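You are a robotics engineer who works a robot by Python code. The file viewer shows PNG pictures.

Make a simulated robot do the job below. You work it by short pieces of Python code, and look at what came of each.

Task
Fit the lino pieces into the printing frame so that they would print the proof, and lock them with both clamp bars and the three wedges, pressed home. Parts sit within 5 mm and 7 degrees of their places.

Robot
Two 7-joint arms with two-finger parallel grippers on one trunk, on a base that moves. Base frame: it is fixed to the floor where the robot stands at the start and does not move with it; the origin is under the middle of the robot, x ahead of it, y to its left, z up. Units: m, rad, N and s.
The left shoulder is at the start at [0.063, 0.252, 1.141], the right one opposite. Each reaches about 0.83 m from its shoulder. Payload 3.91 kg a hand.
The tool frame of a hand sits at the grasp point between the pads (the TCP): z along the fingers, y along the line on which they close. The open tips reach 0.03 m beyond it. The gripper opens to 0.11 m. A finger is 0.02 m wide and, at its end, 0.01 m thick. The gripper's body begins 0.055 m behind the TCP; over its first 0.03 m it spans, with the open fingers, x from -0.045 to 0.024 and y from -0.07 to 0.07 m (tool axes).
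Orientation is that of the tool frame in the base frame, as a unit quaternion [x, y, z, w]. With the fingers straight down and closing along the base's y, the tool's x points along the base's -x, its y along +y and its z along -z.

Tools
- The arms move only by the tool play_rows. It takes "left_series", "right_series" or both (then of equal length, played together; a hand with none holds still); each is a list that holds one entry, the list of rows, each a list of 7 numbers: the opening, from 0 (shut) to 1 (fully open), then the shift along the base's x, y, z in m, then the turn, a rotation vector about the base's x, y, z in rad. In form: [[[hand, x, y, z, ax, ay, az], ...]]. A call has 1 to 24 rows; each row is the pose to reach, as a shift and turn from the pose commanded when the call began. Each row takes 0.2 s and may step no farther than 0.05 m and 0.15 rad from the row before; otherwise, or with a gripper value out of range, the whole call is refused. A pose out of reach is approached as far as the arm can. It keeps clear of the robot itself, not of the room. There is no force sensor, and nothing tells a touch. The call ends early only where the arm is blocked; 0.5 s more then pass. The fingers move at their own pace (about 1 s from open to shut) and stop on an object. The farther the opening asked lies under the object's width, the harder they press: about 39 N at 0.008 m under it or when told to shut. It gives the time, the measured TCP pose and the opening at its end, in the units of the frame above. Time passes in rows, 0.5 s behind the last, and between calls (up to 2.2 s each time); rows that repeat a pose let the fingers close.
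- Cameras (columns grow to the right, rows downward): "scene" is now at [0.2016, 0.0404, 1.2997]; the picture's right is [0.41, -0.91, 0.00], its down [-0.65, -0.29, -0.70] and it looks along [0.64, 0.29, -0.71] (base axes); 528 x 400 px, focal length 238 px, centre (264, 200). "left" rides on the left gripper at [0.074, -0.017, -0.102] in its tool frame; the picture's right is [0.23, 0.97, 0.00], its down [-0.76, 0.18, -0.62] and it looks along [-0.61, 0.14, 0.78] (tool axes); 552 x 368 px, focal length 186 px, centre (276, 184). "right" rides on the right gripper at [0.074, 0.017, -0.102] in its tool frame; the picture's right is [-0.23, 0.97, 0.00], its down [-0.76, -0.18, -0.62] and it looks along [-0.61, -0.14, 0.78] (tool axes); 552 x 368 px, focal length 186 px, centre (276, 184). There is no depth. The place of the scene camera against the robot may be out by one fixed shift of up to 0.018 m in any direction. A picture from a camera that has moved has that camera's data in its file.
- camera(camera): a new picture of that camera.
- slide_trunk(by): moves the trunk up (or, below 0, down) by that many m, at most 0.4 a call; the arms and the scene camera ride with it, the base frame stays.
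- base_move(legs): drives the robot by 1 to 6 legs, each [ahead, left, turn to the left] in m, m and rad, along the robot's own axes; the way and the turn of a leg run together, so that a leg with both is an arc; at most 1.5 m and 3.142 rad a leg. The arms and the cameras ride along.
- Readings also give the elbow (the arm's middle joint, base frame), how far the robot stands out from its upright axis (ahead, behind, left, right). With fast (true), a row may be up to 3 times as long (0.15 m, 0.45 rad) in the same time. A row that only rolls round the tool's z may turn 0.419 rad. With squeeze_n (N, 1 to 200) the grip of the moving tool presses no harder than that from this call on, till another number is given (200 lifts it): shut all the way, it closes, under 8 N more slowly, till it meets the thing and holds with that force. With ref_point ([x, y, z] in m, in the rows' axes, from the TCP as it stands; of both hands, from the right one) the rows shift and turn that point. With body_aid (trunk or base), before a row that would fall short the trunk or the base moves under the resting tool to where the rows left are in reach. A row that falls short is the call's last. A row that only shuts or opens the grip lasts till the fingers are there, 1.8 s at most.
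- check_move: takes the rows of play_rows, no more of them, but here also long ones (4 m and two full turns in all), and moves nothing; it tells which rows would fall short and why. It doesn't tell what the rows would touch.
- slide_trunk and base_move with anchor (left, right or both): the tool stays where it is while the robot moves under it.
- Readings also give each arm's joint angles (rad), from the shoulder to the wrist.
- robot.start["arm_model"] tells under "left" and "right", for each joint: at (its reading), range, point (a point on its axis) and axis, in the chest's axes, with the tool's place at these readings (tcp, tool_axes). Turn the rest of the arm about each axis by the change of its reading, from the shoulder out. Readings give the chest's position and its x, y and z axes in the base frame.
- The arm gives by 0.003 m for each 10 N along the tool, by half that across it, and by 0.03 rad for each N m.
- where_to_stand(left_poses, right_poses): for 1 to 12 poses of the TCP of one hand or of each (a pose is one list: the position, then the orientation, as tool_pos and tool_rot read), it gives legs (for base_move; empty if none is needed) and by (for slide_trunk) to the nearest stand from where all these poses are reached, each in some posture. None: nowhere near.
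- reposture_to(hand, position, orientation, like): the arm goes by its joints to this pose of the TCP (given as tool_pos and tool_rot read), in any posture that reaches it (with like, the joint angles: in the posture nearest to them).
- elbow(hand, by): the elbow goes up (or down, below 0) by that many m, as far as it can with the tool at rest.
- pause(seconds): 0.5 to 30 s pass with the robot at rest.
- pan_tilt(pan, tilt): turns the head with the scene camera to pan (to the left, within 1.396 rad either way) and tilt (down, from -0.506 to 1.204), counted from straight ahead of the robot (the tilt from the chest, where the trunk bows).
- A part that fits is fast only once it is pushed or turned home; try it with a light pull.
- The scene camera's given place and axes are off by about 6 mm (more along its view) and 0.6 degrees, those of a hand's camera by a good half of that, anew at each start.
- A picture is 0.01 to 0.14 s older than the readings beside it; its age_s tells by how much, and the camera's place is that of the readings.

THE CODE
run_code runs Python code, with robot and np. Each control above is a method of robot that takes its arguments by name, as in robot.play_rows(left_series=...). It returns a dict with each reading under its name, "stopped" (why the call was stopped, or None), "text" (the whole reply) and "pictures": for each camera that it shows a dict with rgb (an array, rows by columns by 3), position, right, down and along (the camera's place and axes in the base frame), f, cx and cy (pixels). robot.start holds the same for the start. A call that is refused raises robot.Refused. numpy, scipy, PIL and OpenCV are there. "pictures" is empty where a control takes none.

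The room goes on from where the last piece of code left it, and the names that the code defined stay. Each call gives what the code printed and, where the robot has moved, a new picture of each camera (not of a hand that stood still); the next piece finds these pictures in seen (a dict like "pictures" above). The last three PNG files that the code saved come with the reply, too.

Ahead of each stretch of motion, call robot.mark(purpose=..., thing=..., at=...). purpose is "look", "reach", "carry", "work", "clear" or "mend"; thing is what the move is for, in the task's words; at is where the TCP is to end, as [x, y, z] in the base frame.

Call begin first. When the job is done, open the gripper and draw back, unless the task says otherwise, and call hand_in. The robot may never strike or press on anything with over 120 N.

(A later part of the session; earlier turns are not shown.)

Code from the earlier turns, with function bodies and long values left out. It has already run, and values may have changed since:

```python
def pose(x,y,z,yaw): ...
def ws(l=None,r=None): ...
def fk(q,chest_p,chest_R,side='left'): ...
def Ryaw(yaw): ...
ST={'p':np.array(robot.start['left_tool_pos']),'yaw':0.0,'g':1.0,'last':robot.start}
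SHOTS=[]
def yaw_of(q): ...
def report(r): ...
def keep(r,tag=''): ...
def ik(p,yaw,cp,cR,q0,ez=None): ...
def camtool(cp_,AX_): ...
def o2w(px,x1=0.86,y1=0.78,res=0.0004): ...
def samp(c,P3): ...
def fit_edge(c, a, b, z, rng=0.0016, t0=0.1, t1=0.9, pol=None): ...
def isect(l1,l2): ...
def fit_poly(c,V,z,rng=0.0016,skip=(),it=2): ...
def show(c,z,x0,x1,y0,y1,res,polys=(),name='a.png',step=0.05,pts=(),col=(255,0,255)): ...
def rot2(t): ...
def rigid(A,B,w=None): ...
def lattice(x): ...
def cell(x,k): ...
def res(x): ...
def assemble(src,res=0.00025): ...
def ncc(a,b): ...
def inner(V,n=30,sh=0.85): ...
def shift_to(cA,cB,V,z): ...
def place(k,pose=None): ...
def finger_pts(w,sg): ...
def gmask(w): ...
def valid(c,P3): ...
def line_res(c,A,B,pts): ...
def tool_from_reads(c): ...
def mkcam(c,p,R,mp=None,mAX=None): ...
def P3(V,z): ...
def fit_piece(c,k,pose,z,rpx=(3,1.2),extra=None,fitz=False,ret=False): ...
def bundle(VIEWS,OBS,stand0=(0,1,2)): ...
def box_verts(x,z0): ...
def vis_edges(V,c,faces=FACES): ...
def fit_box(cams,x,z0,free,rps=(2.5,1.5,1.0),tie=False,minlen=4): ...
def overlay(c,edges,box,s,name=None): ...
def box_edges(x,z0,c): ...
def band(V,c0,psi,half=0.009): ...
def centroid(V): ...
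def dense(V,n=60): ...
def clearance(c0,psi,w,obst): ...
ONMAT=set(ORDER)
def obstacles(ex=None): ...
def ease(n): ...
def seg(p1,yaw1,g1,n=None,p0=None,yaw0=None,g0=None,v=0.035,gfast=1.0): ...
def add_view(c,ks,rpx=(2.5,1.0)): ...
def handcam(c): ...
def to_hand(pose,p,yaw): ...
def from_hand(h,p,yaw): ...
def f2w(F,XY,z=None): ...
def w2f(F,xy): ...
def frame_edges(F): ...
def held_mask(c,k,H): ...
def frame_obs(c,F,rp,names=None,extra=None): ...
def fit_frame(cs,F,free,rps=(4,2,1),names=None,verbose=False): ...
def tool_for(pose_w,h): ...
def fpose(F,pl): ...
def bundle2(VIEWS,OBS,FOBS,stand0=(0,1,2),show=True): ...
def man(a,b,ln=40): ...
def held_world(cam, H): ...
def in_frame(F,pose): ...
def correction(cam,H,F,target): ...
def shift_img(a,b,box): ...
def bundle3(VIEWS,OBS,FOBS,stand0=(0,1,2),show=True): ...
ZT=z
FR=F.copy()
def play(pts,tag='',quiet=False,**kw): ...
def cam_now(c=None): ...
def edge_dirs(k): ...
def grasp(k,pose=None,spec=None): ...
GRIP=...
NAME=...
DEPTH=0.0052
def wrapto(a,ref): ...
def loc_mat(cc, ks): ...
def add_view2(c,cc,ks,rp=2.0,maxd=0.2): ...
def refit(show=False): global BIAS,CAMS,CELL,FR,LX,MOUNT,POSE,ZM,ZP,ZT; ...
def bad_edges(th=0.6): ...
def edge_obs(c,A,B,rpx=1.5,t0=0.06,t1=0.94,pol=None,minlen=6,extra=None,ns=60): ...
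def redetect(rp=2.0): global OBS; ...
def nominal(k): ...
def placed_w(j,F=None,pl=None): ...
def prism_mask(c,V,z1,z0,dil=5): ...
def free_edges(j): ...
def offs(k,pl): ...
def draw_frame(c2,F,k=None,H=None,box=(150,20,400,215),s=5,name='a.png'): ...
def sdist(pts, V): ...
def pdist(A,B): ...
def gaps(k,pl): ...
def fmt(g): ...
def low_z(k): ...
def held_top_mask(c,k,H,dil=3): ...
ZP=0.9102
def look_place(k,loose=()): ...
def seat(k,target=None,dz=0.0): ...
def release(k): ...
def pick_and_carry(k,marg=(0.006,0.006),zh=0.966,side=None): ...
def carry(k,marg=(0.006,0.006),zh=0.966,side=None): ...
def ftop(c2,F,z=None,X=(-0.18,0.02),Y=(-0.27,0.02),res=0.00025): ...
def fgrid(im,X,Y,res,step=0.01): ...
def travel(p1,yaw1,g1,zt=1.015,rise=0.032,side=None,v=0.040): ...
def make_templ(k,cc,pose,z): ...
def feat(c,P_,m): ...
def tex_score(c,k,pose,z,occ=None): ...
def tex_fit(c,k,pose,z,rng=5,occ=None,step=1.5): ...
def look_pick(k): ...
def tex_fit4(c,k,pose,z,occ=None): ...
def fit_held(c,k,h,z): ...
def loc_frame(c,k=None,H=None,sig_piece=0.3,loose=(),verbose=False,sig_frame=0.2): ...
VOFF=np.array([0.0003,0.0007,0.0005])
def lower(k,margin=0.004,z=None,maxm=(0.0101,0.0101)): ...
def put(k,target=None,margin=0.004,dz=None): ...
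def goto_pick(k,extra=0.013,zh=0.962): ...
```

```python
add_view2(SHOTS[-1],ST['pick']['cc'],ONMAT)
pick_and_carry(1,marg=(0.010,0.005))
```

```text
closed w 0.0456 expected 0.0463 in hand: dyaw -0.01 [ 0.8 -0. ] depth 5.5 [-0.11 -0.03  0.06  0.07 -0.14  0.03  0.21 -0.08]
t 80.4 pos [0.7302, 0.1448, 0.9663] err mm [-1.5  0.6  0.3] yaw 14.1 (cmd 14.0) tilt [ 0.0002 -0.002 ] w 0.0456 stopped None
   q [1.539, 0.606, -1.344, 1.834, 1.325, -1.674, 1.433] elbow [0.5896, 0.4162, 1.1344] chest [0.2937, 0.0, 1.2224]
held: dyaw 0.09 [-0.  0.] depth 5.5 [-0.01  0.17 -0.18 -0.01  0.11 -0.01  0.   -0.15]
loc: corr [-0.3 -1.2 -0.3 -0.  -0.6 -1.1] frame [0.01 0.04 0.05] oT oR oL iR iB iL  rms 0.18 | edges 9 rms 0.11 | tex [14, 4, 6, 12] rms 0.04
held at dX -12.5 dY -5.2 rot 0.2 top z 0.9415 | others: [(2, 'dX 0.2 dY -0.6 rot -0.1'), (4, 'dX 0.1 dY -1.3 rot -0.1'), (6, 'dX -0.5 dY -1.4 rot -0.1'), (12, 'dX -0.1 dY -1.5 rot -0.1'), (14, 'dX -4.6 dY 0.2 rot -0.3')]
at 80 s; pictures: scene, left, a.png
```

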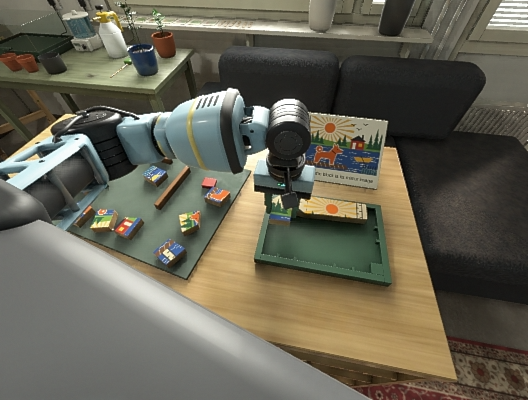

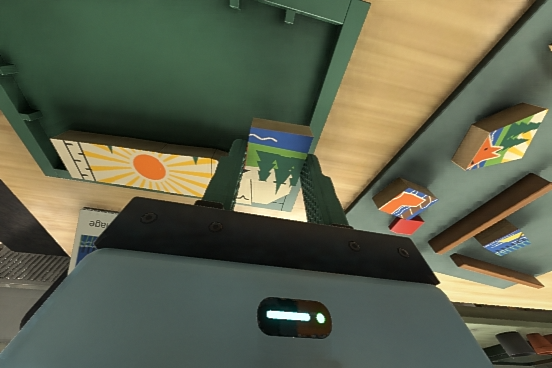

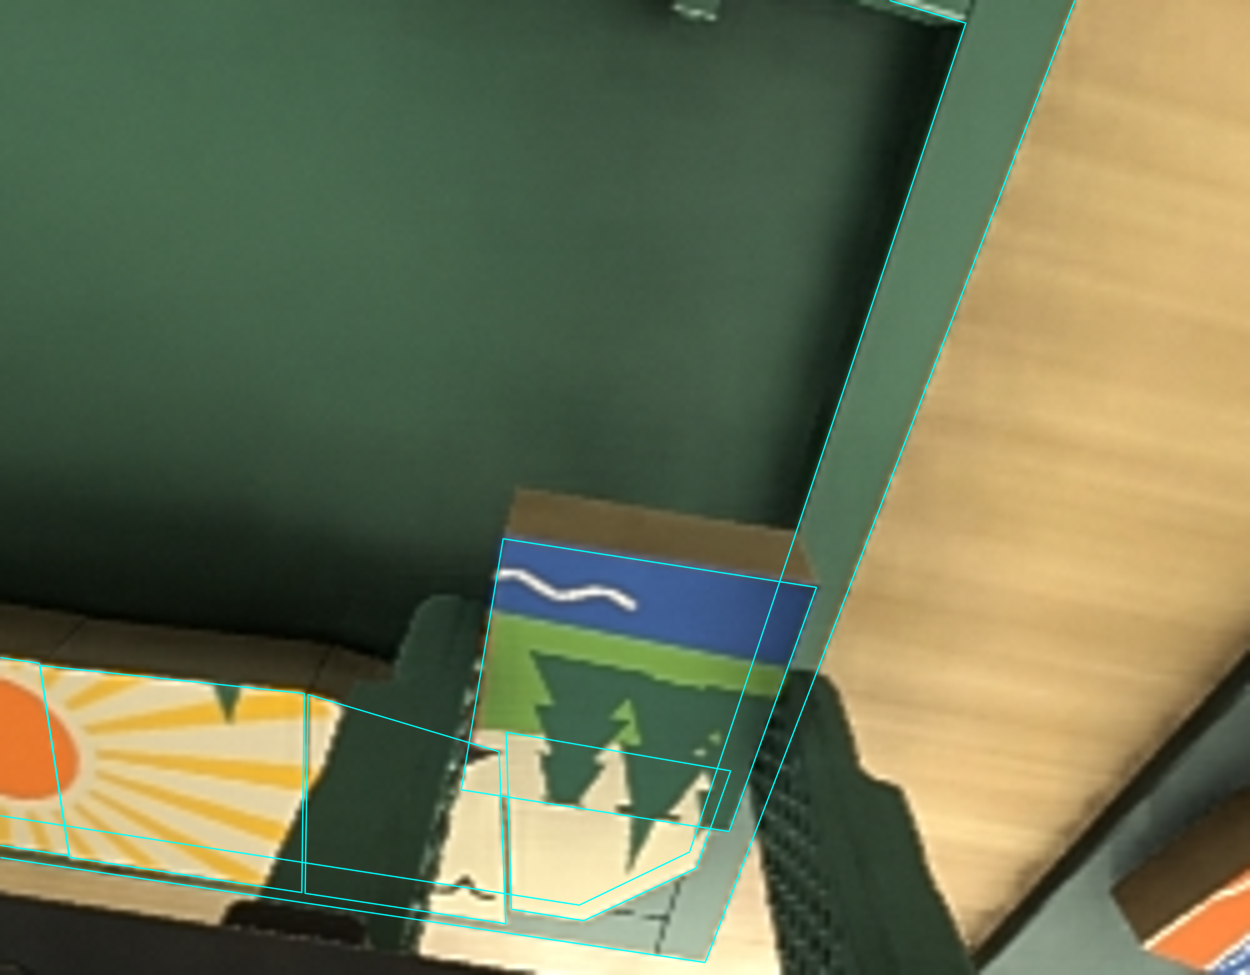

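```python
put(1,target=(0.0,np.array([-0.0003,-0.0004])))
```

```text
lower at dX -8.8 dY -4.4 rot 0.0 {'left': 4.4, 14: 4.1, 2: 8.4}
t 81.5 pos [0.732, 0.1448, 0.935] err mm [-1.2 -0.2  0. ] yaw 13.8 (cmd 13.9) tilt [-0.0017 -0.0022] w 0.0456 stopped None
   q [1.491, 0.6, -1.368, 1.805, 1.272, -1.627, 1.407] elbow [0.5873, 0.4157, 1.1137] chest [0.2934, -0.0004, 1.2236]
held: dyaw -0.02 [-0.1 -0. ] depth 5.8 [ 0.1   0.09 -0.18 -0.05 -0.    0.16  0.04 -0.38]
loc: corr [ 0.1 -0.  -0.2  0.3 -1.1  0.9] frame [-0.01  0.   -0.05] oL iR iL  rms 0.14 | edges 7 rms 0.20 | tex [14, 4, 6, 12] rms 0.05
held at dX -10.7 dY -4.8 rot -0.1 top z 0.9112 | others: [(4, 'dX 0.1 dY -1.3 rot -0.0'), (6, 'dX -0.4 dY -1.6 rot -0.1'), (12, 'dX -0.1 dY -1.7 rot -0.1'), (14, 'dX -4.6 dY -0.0 rot -0.0')]
gaps {'left': 4.8, 14: 6.1, 2: 10.2}
slide [8.9 7. ] 0.06 gaps there {'left': 0.4, 14: -4.3, 2: 0.6}
held: dyaw 0.06 [0.1 0. ] depth 5.6 [-0.24  0.57 -0.05 -0.02  0.04  0.01  0.15 -0.37]
loc: corr [-0.  -1.3 -0.3  0.2 -0.9  0.7] frame [ 0.    0.05 -0.06] oL iL  rms 0.08 | edges 8 rms 0.14 | tex [14, 4, 6, 12] rms 0.05
held at dX -1.0 dY -0.9 rot 0.0 top z 0.9107 | others: [(4, 'dX 0.1 dY -1.3 rot 0.1'), (6, 'dX -0.5 dY -1.6 rot -0.1'), (12, 'dX -0.1 dY -1.7 rot -0.1'), (14, 'dX -1.3 dY -0.3 rot 0.0')]
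gaps {'left': 0.9, 14: -0.3, 2: 1.2}
loc: corr [ 0.2 -1.2 -0.4 -0.1 -1.   0.6] frame [-0.01  0.04 -0.05] oL iL  rms 0.08 | edges 11 rms 0.22 | tex [14, 4, 6, 12, 1] rms 0.09
released [(1, 'dX -0.8 dY -0.9 rot -0.2'), (4, 'dX 0.1 dY -1.3 rot 0.1'), (6, 'dX -0.5 dY -1.6 rot -0.1'), (12, 'dX -0.1 dY -1.6 rot -0.1'), (14, 'dX -1.3 dY -0.3 rot -0.1')] top z 0.9096 [ 0.18 -0.76 -0.16  0.26 -0.21  0.1   0.24 -0.15] gaps {'left': 0.8, 14: -0.5, 2: 1.1}
at 83 s; pictures: scene, left, a.png, b.png
```

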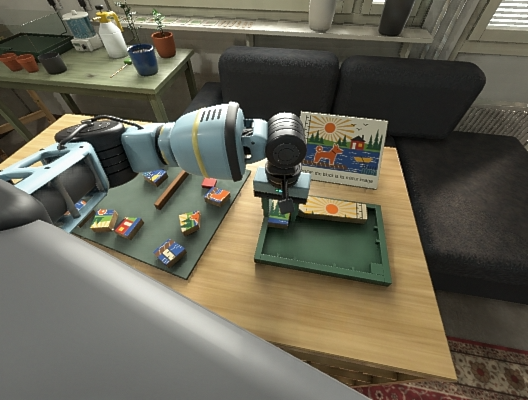

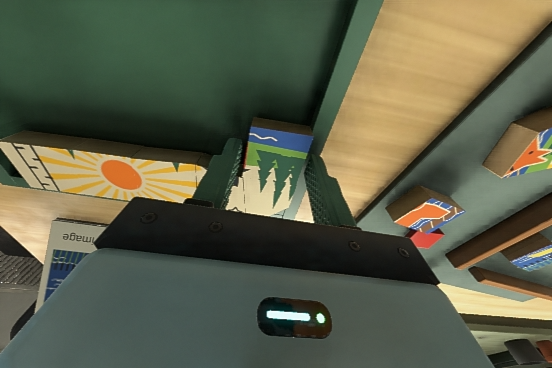

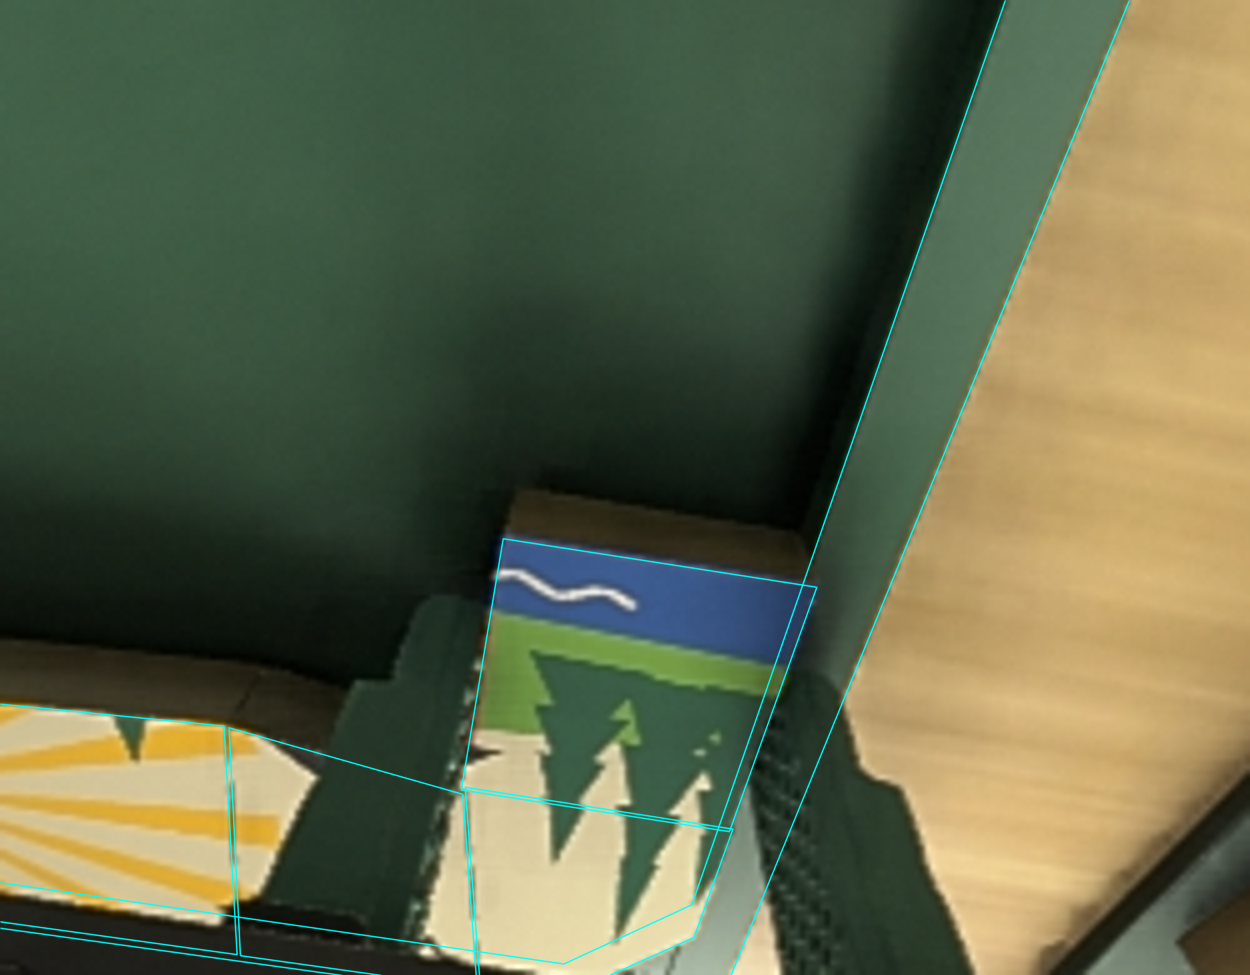

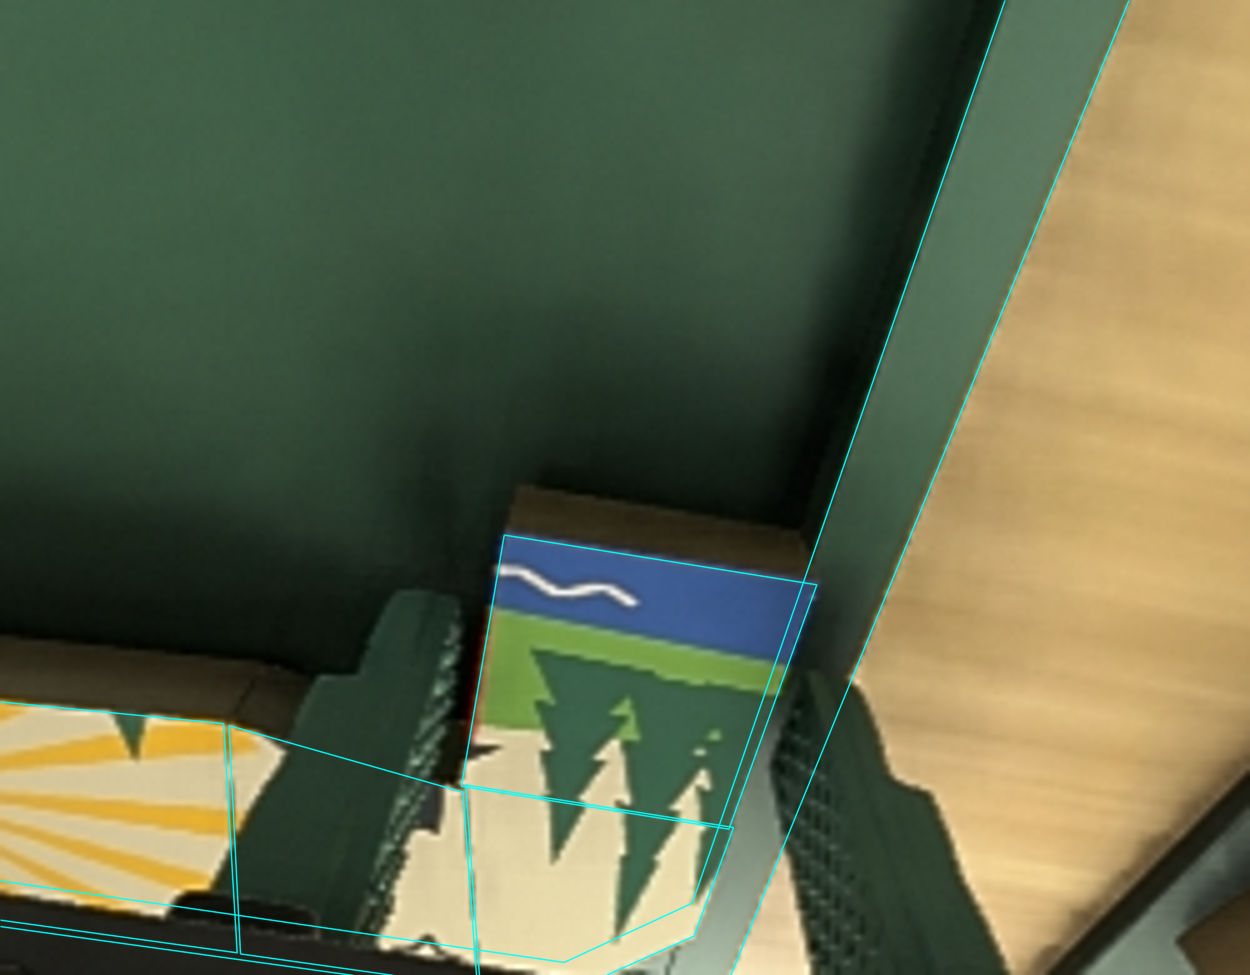

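```python
for sh in (0,0.003,0.006):
    g,w,psi,rel=grasp(11,spec=('TB',-90,sh)); print(sh,np.round(g,4),round(w,4),round(np.degrees(psi),1),[(float(a),b) for a,b in clearance(g,psi,w+0.009,obstacles(11))])
print(np.degrees(edge_dirs(11)))
GRIP[11]=('TB',-90,0.003)
goto_pick(11,extra=0.010)
```

```text
0 [0.5586 0.4596] 0.0424 2.8 [(62.7, 10), (4.2, 10)]
0.003 [0.5616 0.4598] 0.0418 2.8 [(62.4, 'SB'), (5.9, 10)]
0.006 [0.5646 0.4599] 0.0413 2.8 [(59.4, 'SB'), (7.6, 10)]
[-8.21054663 17.44017331  2.61304412 -1.94230953]
opening extra 0.0099
t 86.3 pos [0.5635, 0.4578, 0.9623] err mm [ 1.9 -2.   0.3] yaw 2.9 (cmd 2.8) tilt [ 0.0021 -0.0039] w 0.052 stopped None
   q [1.368, 1.737, -1.34, 2.255, 1.461, -1.309, 0.592] elbow [0.2929, 0.582, 1.2328] chest [0.2945, 0.0, 1.2197]
view corr [ 0.2 -1.2 -0.6  0.5 -0.4  2.1]
piece moved -0.18 [-0.21  0.08] [ 0.01 -0.09  0.02 -0.09 -0.12  0.02 -0.02 -0.03]
clear [(62.7, 'SB'), (5.3, 10)] w 0.0418 corr [-0.9  3.4]
at 86 s; pictures: scene, left, a.png
```

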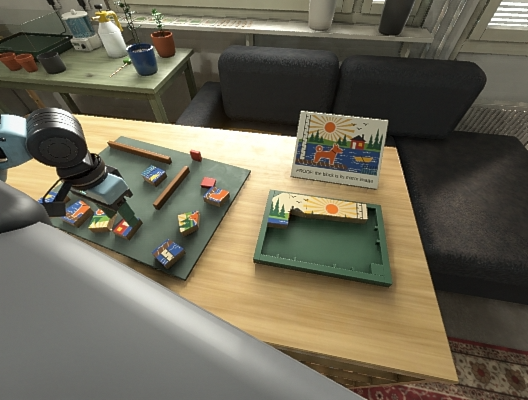

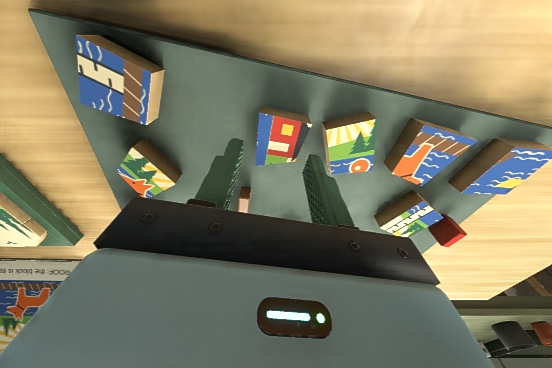

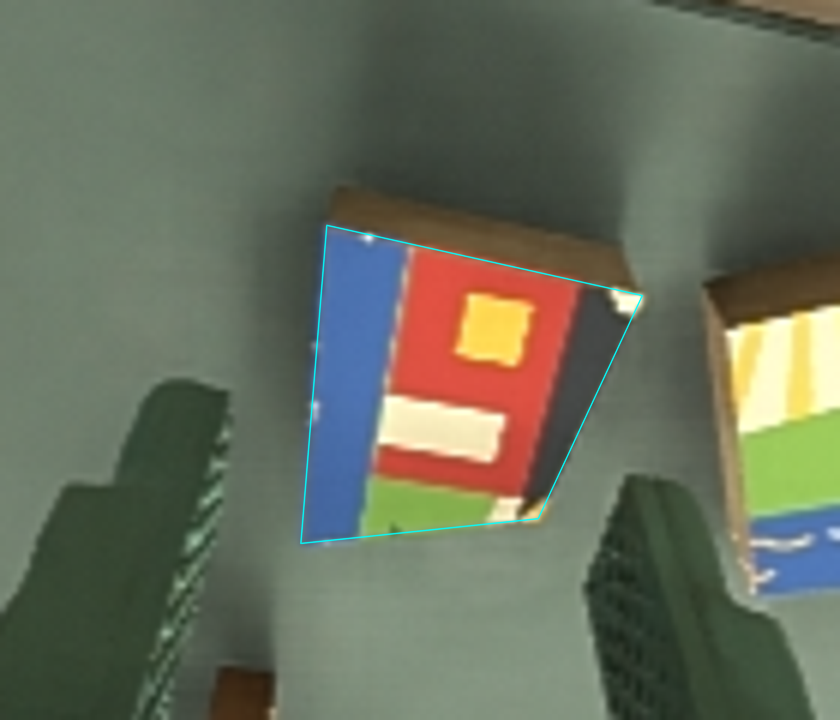

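```python
add_view2(SHOTS[-1],ST['pick']['cc'],ONMAT)
def pick_and_carry(k,marg=(0.007,0.007),zh=0.966,side=None,comp=0.5):
    pk=ST['pick']; assert pk['k']==k; cc=pk['cc']
    p=np.r_[pk['g']+comp*(ST['p'][:2]-cc['TP'][:2]),ZT+0.03-DEPTH]; yw=pk['psi']; go=ST['g']
    play([[go,p[0],p[1],p[2]+0.016,yw],[go,p[0],p[1],p[2]+0.005,yw],[go,*p,yw]],'at%d'%k,quiet=True)
    h0=to_hand(pk['pose'],np.r_[pk['g'],0],pk['psi']); H,o=fit_held(SHOTS[-1],k,h0,-0.025)
    d=(place(k,H[0]).mean(0)-place(k,h0).mean(0))*1000; print('before closing',np.round(d,1),'depth %.1f'%((0.03+H[1])*1000))
    if abs(d[1])>4.5 or not 0.0035<0.03+H[1]<0.0075: raise RuntimeError('check before closing')
    close_and_carry(k,marg,zh,side)
def close_and_carry(k,marg=(0.007,0.007),zh=0.966,side=None):
    pk=ST['pick']; h0=to_hand(pk['pose'],np.r_[pk['g'],0],pk['psi'])
    r=play([[0,*ST['p'],ST['yaw']]],'closed%d'%k,quiet=True,squeeze_n=15)
    H,o=fit_held(SHOTS[-1],k,h0,-0.025)
    print('closed w',r['left_grip_width'],'expected',round(pk['w'],4),'in hand: dyaw %.2f'%np.degrees(H[0][0]-h0[0]),np.round((place(k,H[0]).mean(0)-place(k,h0).mean(0))*1000,1),'depth %.1f'%((0.03+H[1])*1000),np.round(o[3],2))
    ST['H']=H
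    if abs(r['left_grip_width']-pk['w'])>0.004 or not 0.0032<0.03+H[1]<0.008: raise RuntimeError('check grip')
    carry(k,marg,zh,side)
pick_and_carry(11,comp=0.6)
```

```text
before closing [1.4 0.5] depth 5.4
closed w 0.041 expected 0.0418 in hand: dyaw 0.29 [ 1.5 -0.1] depth 5.5 [ 0.1  -0.26  0.13 -0.05 -0.14  0.07  0.    0.04]
t 92.1 pos [0.7458, 0.099, 0.9681] err mm [0.3 1.4 2.1] yaw -77.9 (cmd -78.2) tilt [ 0.0031 -0.0025] w 0.041 stopped None
   q [1.578, 0.468, -1.377, 1.721, 1.325, -1.663, -0.147] elbow [0.6074, 0.3784, 1.1358] chest [0.2923, -0.0001, 1.2236]
  NOTE texture vs edges differ: 0.9 mm, ncc 0.96, depths 5.4 4.5
held: dyaw 0.12 [0.3 0.1] depth 5.2 [ 0.15 -0.06  0.09 -0.23 -0.33  0.36  0.04 -0.09]
loc: corr [-0.6  0.2 -0.5  0.1 -0.6  0.3] frame [ 0.03 -0.01 -0.  ] oT oB oL iB iL  rms 0.31 | edges 9 rms 0.11 | tex [14, 2, 1] rms 0.08
held at dX -7.1 dY -6.5 rot 0.3 top z 0.9427 | others: [(1, 'dX -0.7 dY -0.9 rot -0.2'), (2, 'dX 0.2 dY -0.7 rot 0.0'), (4, 'dX -0.0 dY -1.3 rot 0.2'), (6, 'dX -0.5 dY -1.6 rot -0.1'), (14, 'dX -0.9 dY -0.4 rot -0.2')]
at 92 s; pictures: scene, left, a.png
```

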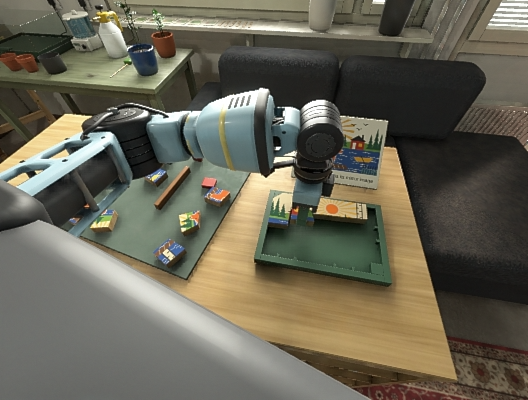

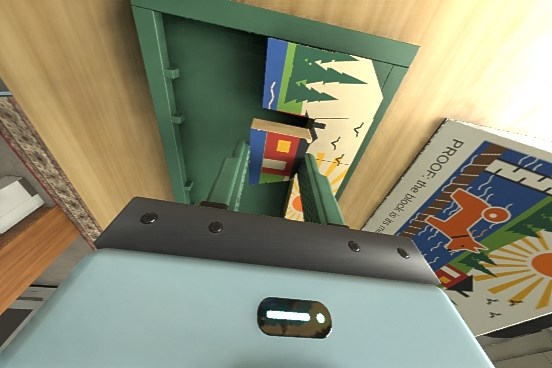

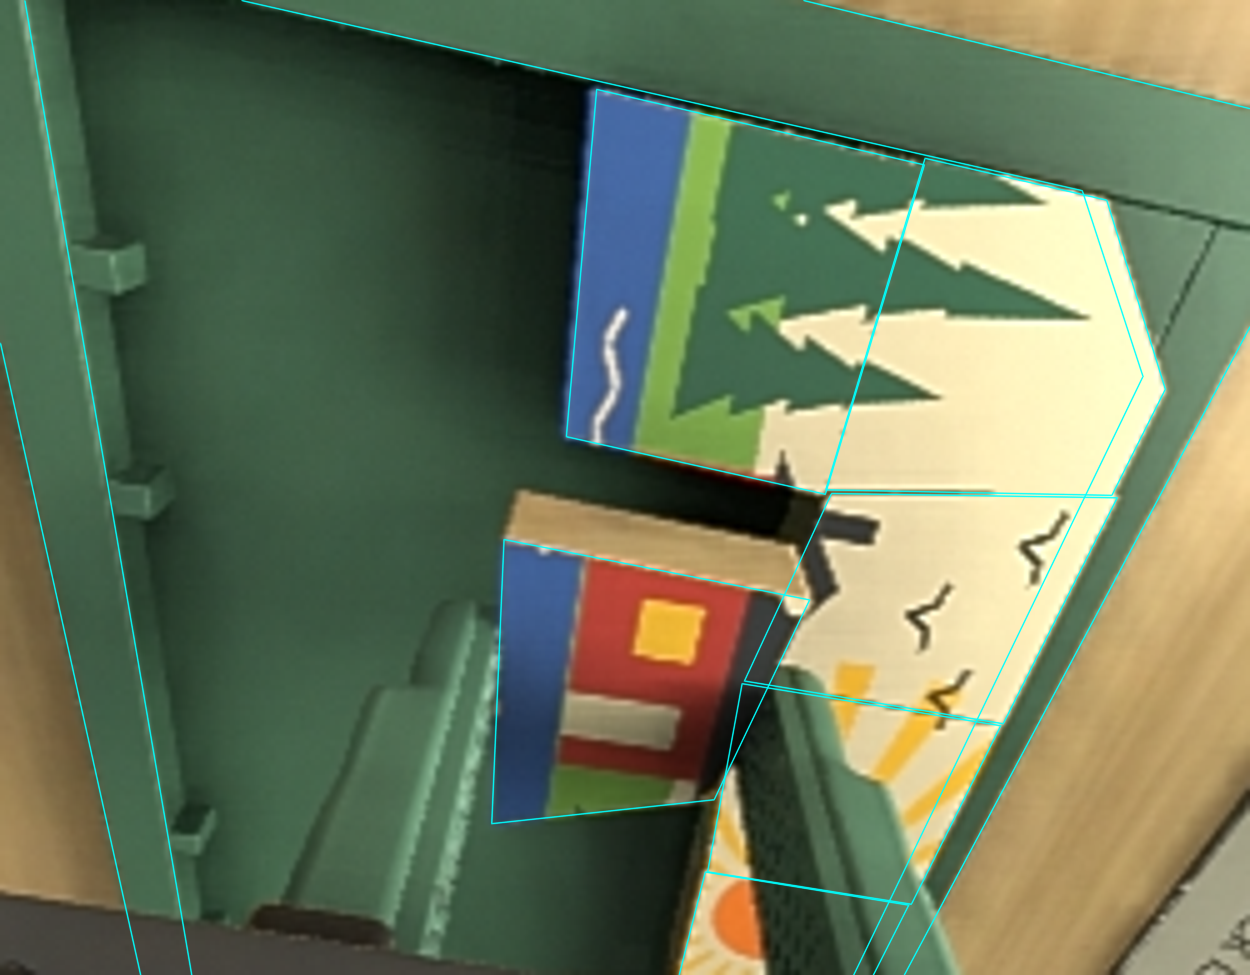

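```python
put(11,target=(0.0,np.array([-0.0005,-0.0013])))
```

```text
lower at dX -4.8 dY -5.8 rot 0.0 {14: 6.7, 2: 4.2, 4: 4.0, 1: 4.9}
t 93.1 pos [0.7486, 0.099, 0.9424] err mm [ 1.2 -0.9  0.9] yaw -78.6 (cmd -78.3) tilt [ 0.0018 -0.0041] w 0.041 stopped None
   q [1.539, 0.464, -1.398, 1.689, 1.286, -1.625, -0.178] elbow [0.6098, 0.3751, 1.1225] chest [0.2923, -0.0003, 1.2236]
held: dyaw -0.16 [-0.  -0.1] depth 5.2 [ 0.55 -0.05 -0.05 -0.18  0.05  0.06 -0.39  0.13]
loc: corr [ 0.4  0.7 -0.1  0.5 -0.9  0.4] frame [-0.02 -0.03 -0.03] oT oB oL iB iL  rms 0.30 | edges 8 rms 0.20 | tex [14, 2, 1] rms 0.14
held at dX -3.8 dY -6.3 rot -0.4 top z 0.9176 | others: [(1, 'dX -0.7 dY -1.0 rot -0.3'), (2, 'dX 0.1 dY -0.9 rot -0.0'), (4, 'dX -0.1 dY -1.3 rot 0.2'), (14, 'dX -0.8 dY -0.5 rot -0.5')]
gaps {14: 6.7, 2: 2.9, 4: 2.9, 1: 5.4}
slide [1.9 5.7] 0.44 gaps there {14: 1.0, 2: 0.6, 4: 0.3, 1: 0.2}
held: dyaw 0.12 [0. 0.] depth 5.2 [ 0.49 -0.08 -0.17 -0.02  0.05  0.04 -0.18  0.07]
loc: corr [ 0.1 -0.2 -0.   0.5 -1.  -0.4] frame [-0.01  0.01  0.02] oT oB oL iB iL  rms 0.28 | edges 5 rms 0.13 | tex [14, 2, 1] rms 0.08
held at dX -1.6 dY -1.0 rot 0.2 top z 0.9177 | others: [(1, 'dX -0.9 dY -0.8 rot 0.1'), (2, 'dX 0.2 dY -0.9 rot -0.2'), (4, 'dX -0.2 dY -1.3 rot 0.2'), (14, 'dX -0.7 dY -0.6 rot -0.3')]
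gaps {14: 1.0, 2: 1.7, 4: 1.4, 1: 0.2}
loc: corr [ 0.6  0.9 -0.1  0.2 -0.9 -0.5] frame [-0.03 -0.04  0.03] oT oB oL iB iL  rms 0.31 | edges 6 rms 0.14 | tex [14, 2, 1, 11] rms 0.06
released [(1, 'dX -0.8 dY -0.8 rot 0.3'), (2, 'dX -0.5 dY -0.9 rot -0.5'), (4, 'dX -0.1 dY -1.3 rot 0.1'), (11, 'dX -2.2 dY -1.2 rot 1.0'), (14, 'dX -0.6 dY -0.6 rot -0.3')] top z 0.9115 [ 0.12 -0.74  0.47 -0.11 -0.04 -0.03 -0.2   0.56] gaps {14: 1.9, 2: 1.1, 4: 1.8, 1: 0.1}
at 94 s; pictures: scene, left, a.png, b.png
```

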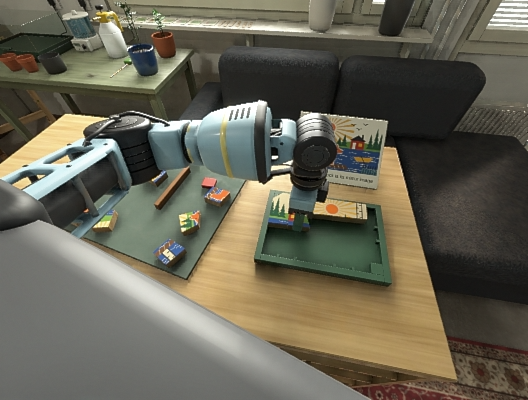

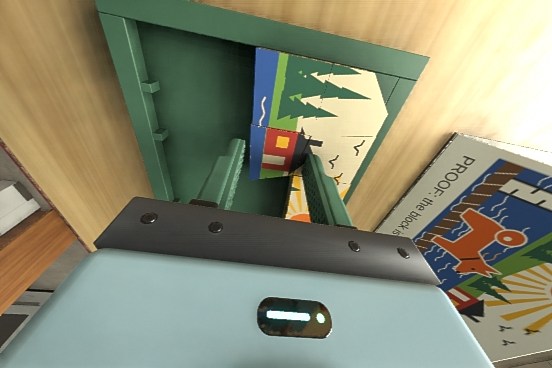

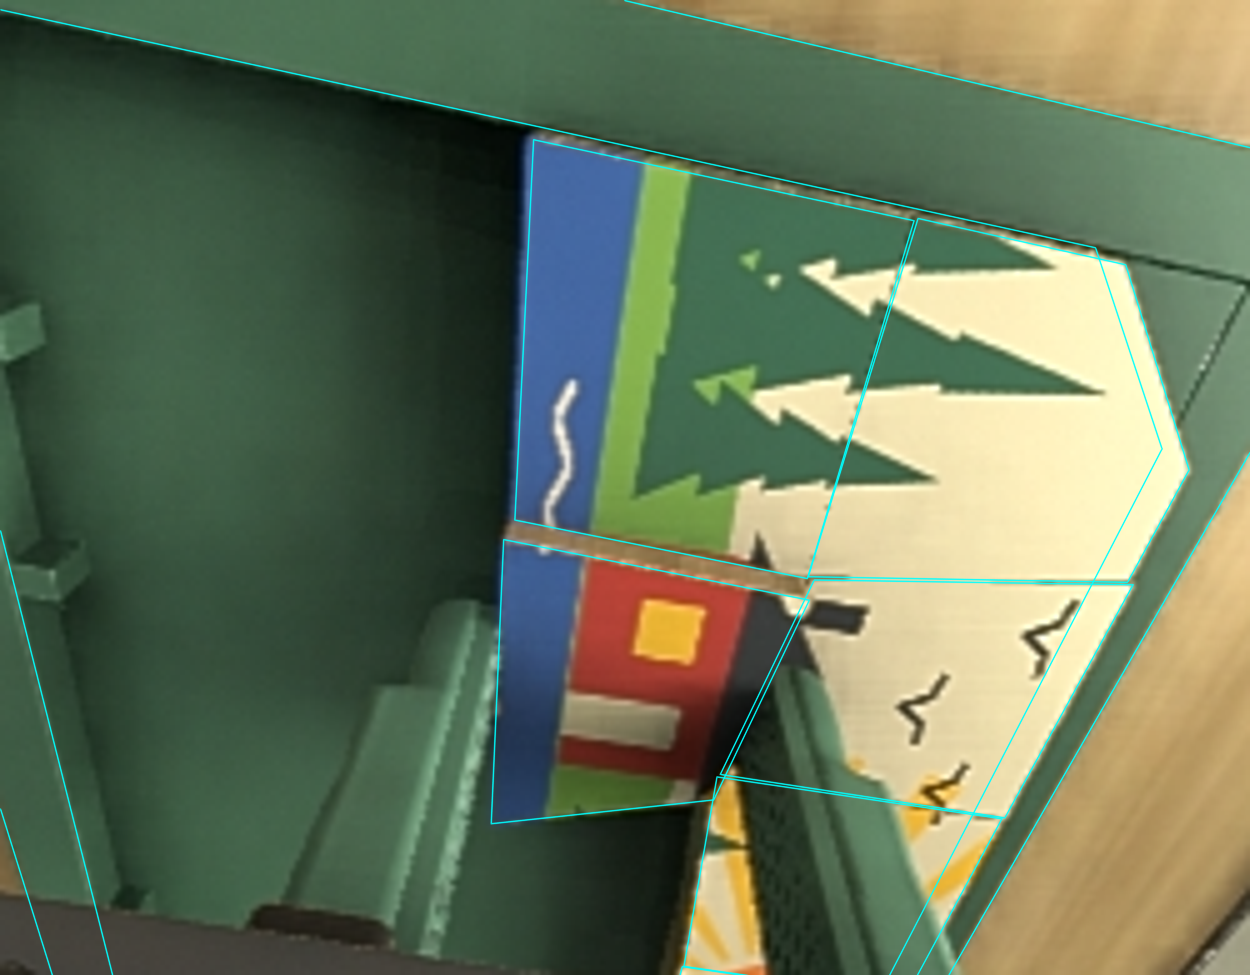

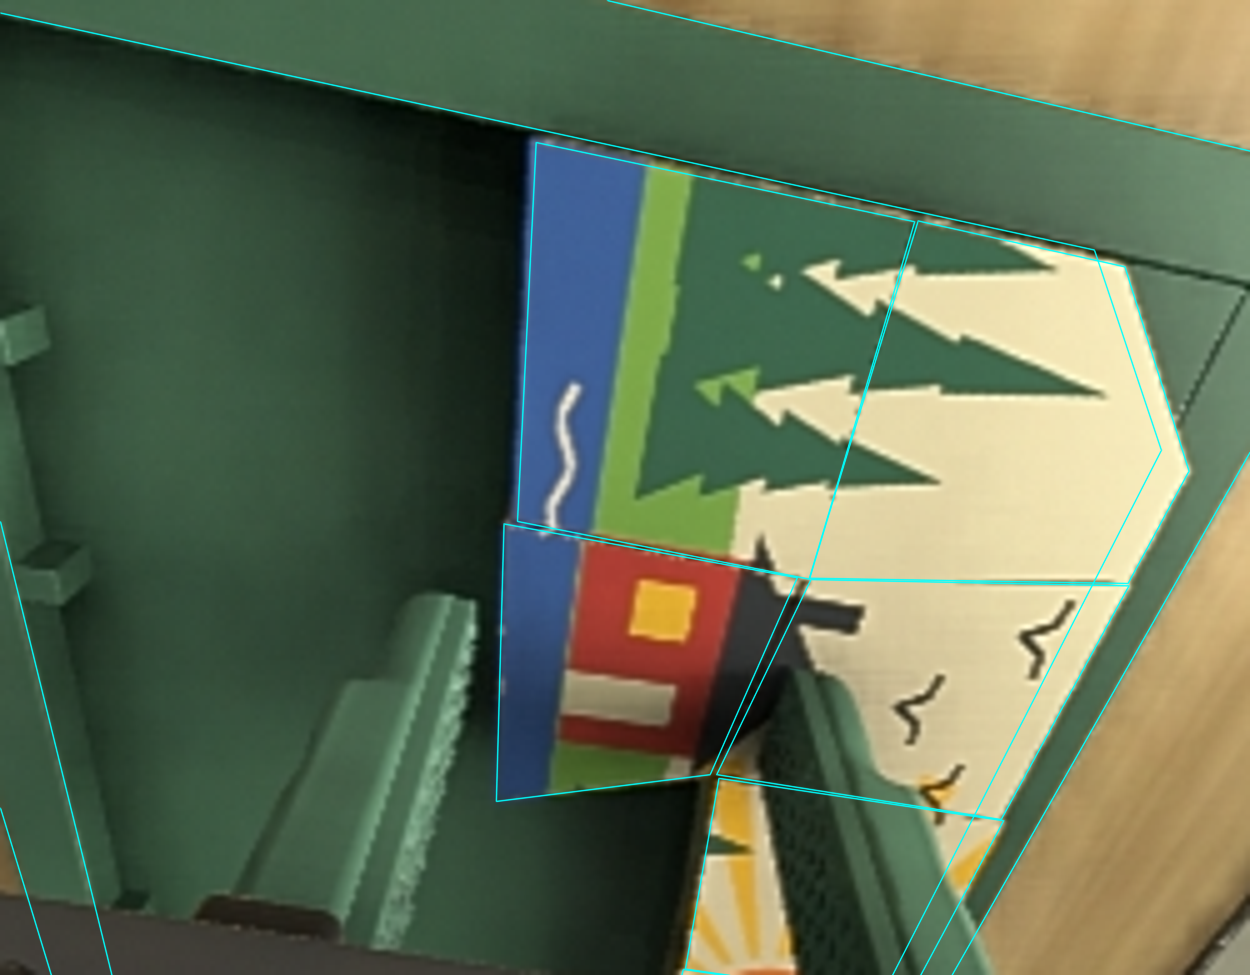

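```python
goto_pick(13)
```

```text
opening extra 0.013
t 98.9 pos [0.635, 0.3372, 0.9604] err mm [ 0.4  0.3 -1.6] yaw 38.8 (cmd 38.7) tilt [ 0.0026 -0.0012] w 0.0571 stopped None
   q [1.354, 1.281, -1.218, 2.22, 1.37, -1.541, 1.592] elbow [0.4248, 0.5635, 1.1647] chest [0.2929, 0.0005, 1.2233]
view corr [ 0.5 -0.7  0.2 -0.1 -0.4  0.6]
piece moved -0.15 [-0.05 -0.08] [ 0.13 -0.04 -0.02 -0.16 -0.15  0.57 -0.11 -0.04]
clear [(43.3, 7), (31.6, 15)] w 0.0449 corr [0.5 0.9]
at 99 s; pictures: scene, left, a.png
```

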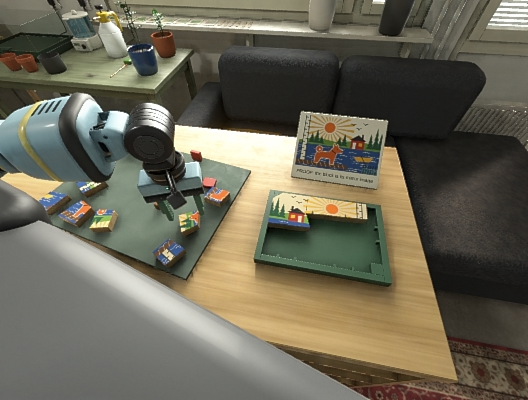

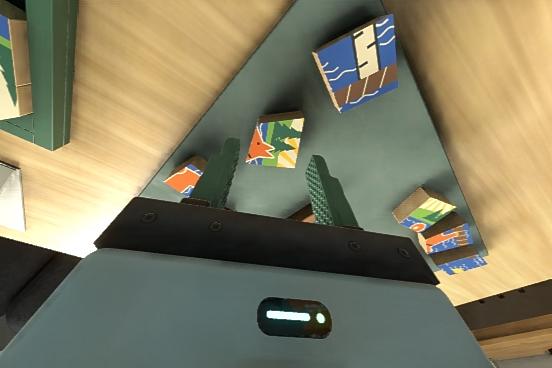

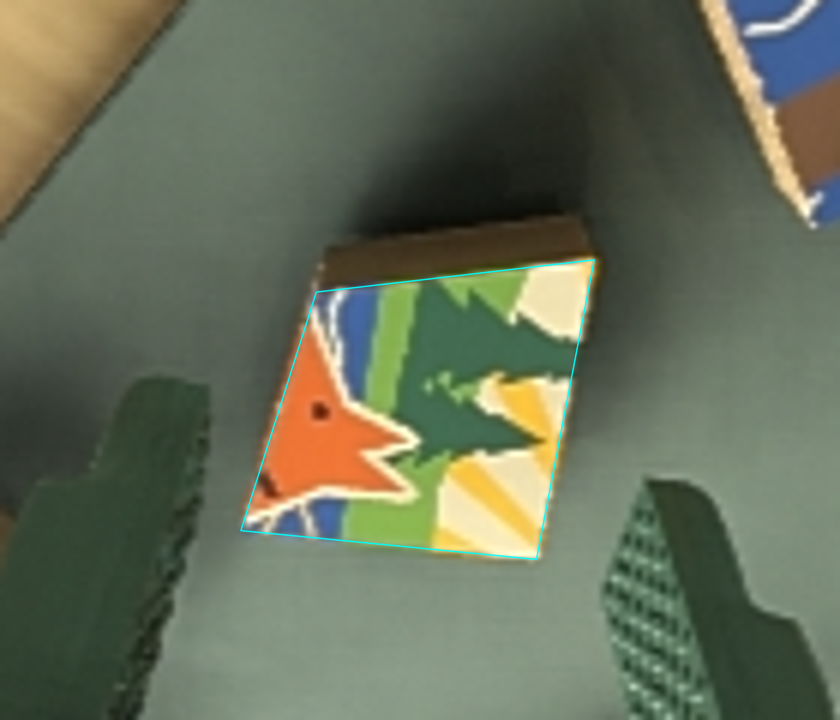

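```python
GRIP[13]=('TB',-90,-0.004); look_pick(13)
add_view2(SHOTS[-1],ST['pick']['cc'],ONMAT)
pick_and_carry(13,marg=(0.008,0.008))
```

```text
view corr [ 0.5 -0.7  0.2 -0.1 -0.4  0.6]
piece moved -0.15 [-0.05 -0.08] [ 0.13 -0.04 -0.02 -0.16 -0.15  0.57 -0.11 -0.04]
clear [(46.9, 7), (27.8, 15)] w 0.0438 corr [-2.6 -1.6]
before closing [0.5 1. ] depth 6.4
closed w 0.0432 expected 0.0438 in hand: dyaw -0.57 [ 0.1 -0.1] depth 6.6 [ 0.13  0.19 -0.29 -0.19  0.26  0.32 -0.41 -0.13]
t 105.5 pos [0.7561, 0.0577, 0.9669] err mm [1.  1.3 0.9] yaw -76.8 (cmd -76.8) tilt [ 0.0016 -0.0012] w 0.043 stopped None
   q [1.6, 0.344, -1.401, 1.6, 1.325, -1.653, -0.113] elbow [0.6237, 0.3371, 1.1411] chest [0.292, -0.0011, 1.2242]
held: dyaw 0.07 [0.3 0.2] depth 6.0 [-0.06 -0.41  0.22  0.24 -0.22 -0.47  0.21  0.22]
loc: corr [ 0.  -0.4  0.   0.9 -0.7  0.1] frame [-0.    0.02 -0.01] oT oB iB  rms 0.30 | edges 8 rms 0.15 | tex [14, 2, 4, 1, 11] rms 0.08
held at dX -6.6 dY -8.2 rot 0.1 top z 0.9435 | others: [(1, 'dX -0.8 dY -0.8 rot 0.3'), (2, 'dX -0.5 dY -0.6 rot -0.7'), (4, 'dX 0.0 dY -1.7 rot 0.0'), (11, 'dX -2.2 dY -1.1 rot 1.0'), (12, 'dX -0.1 dY -1.6 rot -0.0'), (14, 'dX -0.5 dY -0.6 rot -0.3')]
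at 106 s; pictures: scene, left, a.png
```

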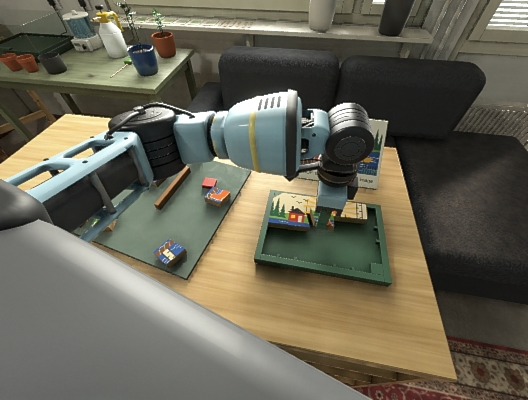

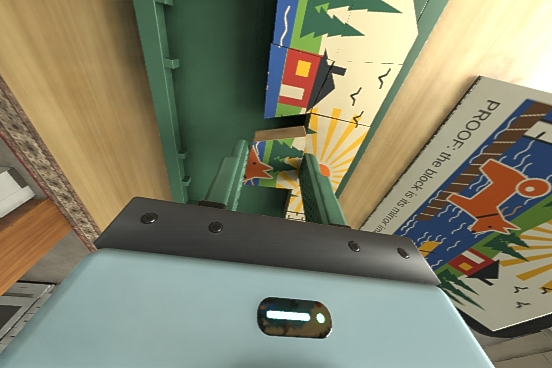

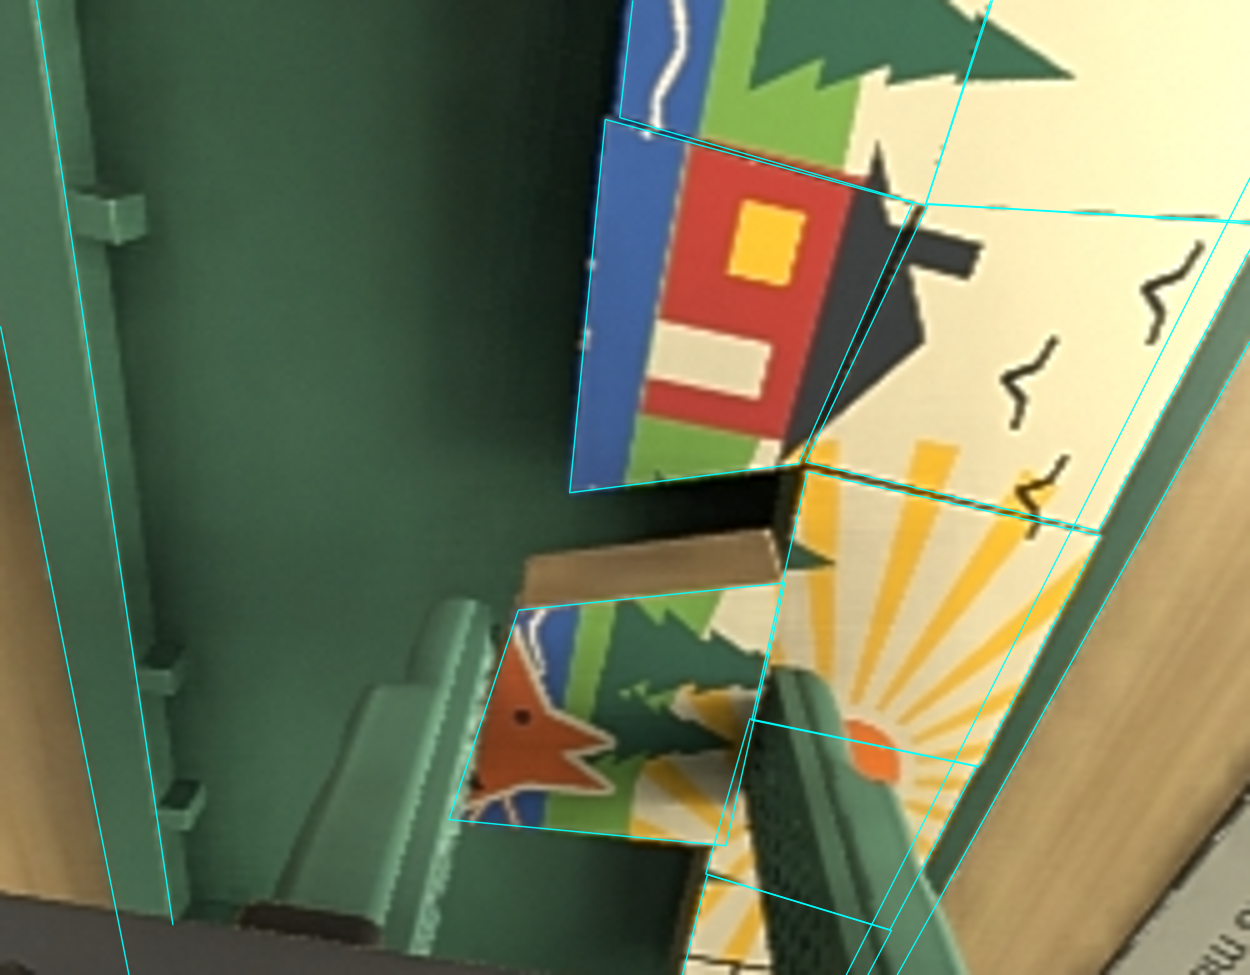

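```python
put(13,target=(0.0,np.array([-0.0003,-0.0016])))
```

```text
lower at dX -4.8 dY -7.2 rot 0.0 {2: 8.0, 4: 5.3, 6: 4.6, 11: 4.6}
t 106.6 pos [0.7579, 0.0595, 0.9417] err mm [-0.1  0.5  0.2] yaw -76.8 (cmd -76.9) tilt [0.0028 0.0003] w 0.043 stopped None
   q [1.562, 0.342, -1.422, 1.574, 1.286, -1.614, -0.133] elbow [0.6203, 0.3399, 1.1279] chest [0.2918, -0.001, 1.2243]
held: dyaw -0.00 [-0.  0.] depth 6.0 [-0.07 -0.27  0.22  0.17 -0.33 -0.19  0.23  0.15]
loc: corr [ 0.2 -0.2 -0.   1.2 -0.8  0.7] frame [-0.01  0.01 -0.05] oT oB iB  rms 0.33 | edges 8 rms 0.10 | tex [14, 2, 4, 1, 11] rms 0.07
held at dX -4.1 dY -7.1 rot 0.2 top z 0.9183 | others: [(1, 'dX -0.8 dY -0.6 rot 0.3'), (2, 'dX -0.5 dY -0.6 rot -0.8'), (4, 'dX 0.1 dY -2.3 rot -0.1'), (6, 'dX -0.5 dY -1.6 rot -0.1'), (11, 'dX -2.2 dY -1.0 rot 0.9'), (14, 'dX -0.5 dY -0.5 rot -0.3')]
gaps {2: 7.7, 4: 4.6, 6: 3.8, 11: 4.9}
slide [2.3 6.3] -0.18 gaps there {2: 1.4, 4: 0.3, 6: -0.1, 11: 0.8}
held: dyaw -0.02 [-0. -0.] depth 6.0 [-0.   -0.39  0.12  0.17 -0.43 -0.08  0.12  0.15]
loc: corr [-0.   0.8 -0.4  1.5 -2.2  0.2] frame [ 0.   -0.04 -0.  ] oT oB iB  rms 0.26 | edges 6 rms 0.16 | tex [14, 2, 4, 1, 11] rms 0.10
held at dX -1.1 dY -1.7 rot -0.4 top z 0.9186 | others: [(1, 'dX -0.8 dY -0.7 rot 0.2'), (2, 'dX -0.5 dY -0.7 rot -0.8'), (4, 'dX 0.3 dY -2.1 rot -0.2'), (6, 'dX -0.5 dY -1.6 rot 0.2'), (11, 'dX -2.2 dY -1.1 rot 0.8'), (14, 'dX -0.5 dY -0.5 rot -0.4')]
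gaps {2: 1.6, 4: 1.3, 6: 0.6, 11: 0.5}
loc: corr [-0.1  0.2 -0.4  0.6 -1.3  0.7] frame [ 0.01 -0.01 -0.04] oT oB iB  rms 0.27 | edges 7 rms 0.14 | tex [14, 2, 4, 1, 11, 13] rms 0.07
released [(1, 'dX -0.7 dY -0.7 rot 0.3'), (2, 'dX -0.3 dY -0.7 rot -0.9'), (4, 'dX -1.1 dY -2.0 rot -0.1'), (6, 'dX -0.4 dY -1.6 rot 0.2'), (11, 'dX -2.2 dY -1.1 rot 0.8'), (13, 'dX -2.1 dY -2.9 rot -1.3'), (14, 'dX -0.4 dY -0.5 rot -0.2')] top z 0.9112 [ 0.1   0.07  0.02 -0.41 -0.03  0.38 -0.31  0.  ] gaps {2: 3.2, 4: 0.6, 6: 2.1, 11: 1.1}
at 108 s; pictures: scene, left, a.png, b.png
```

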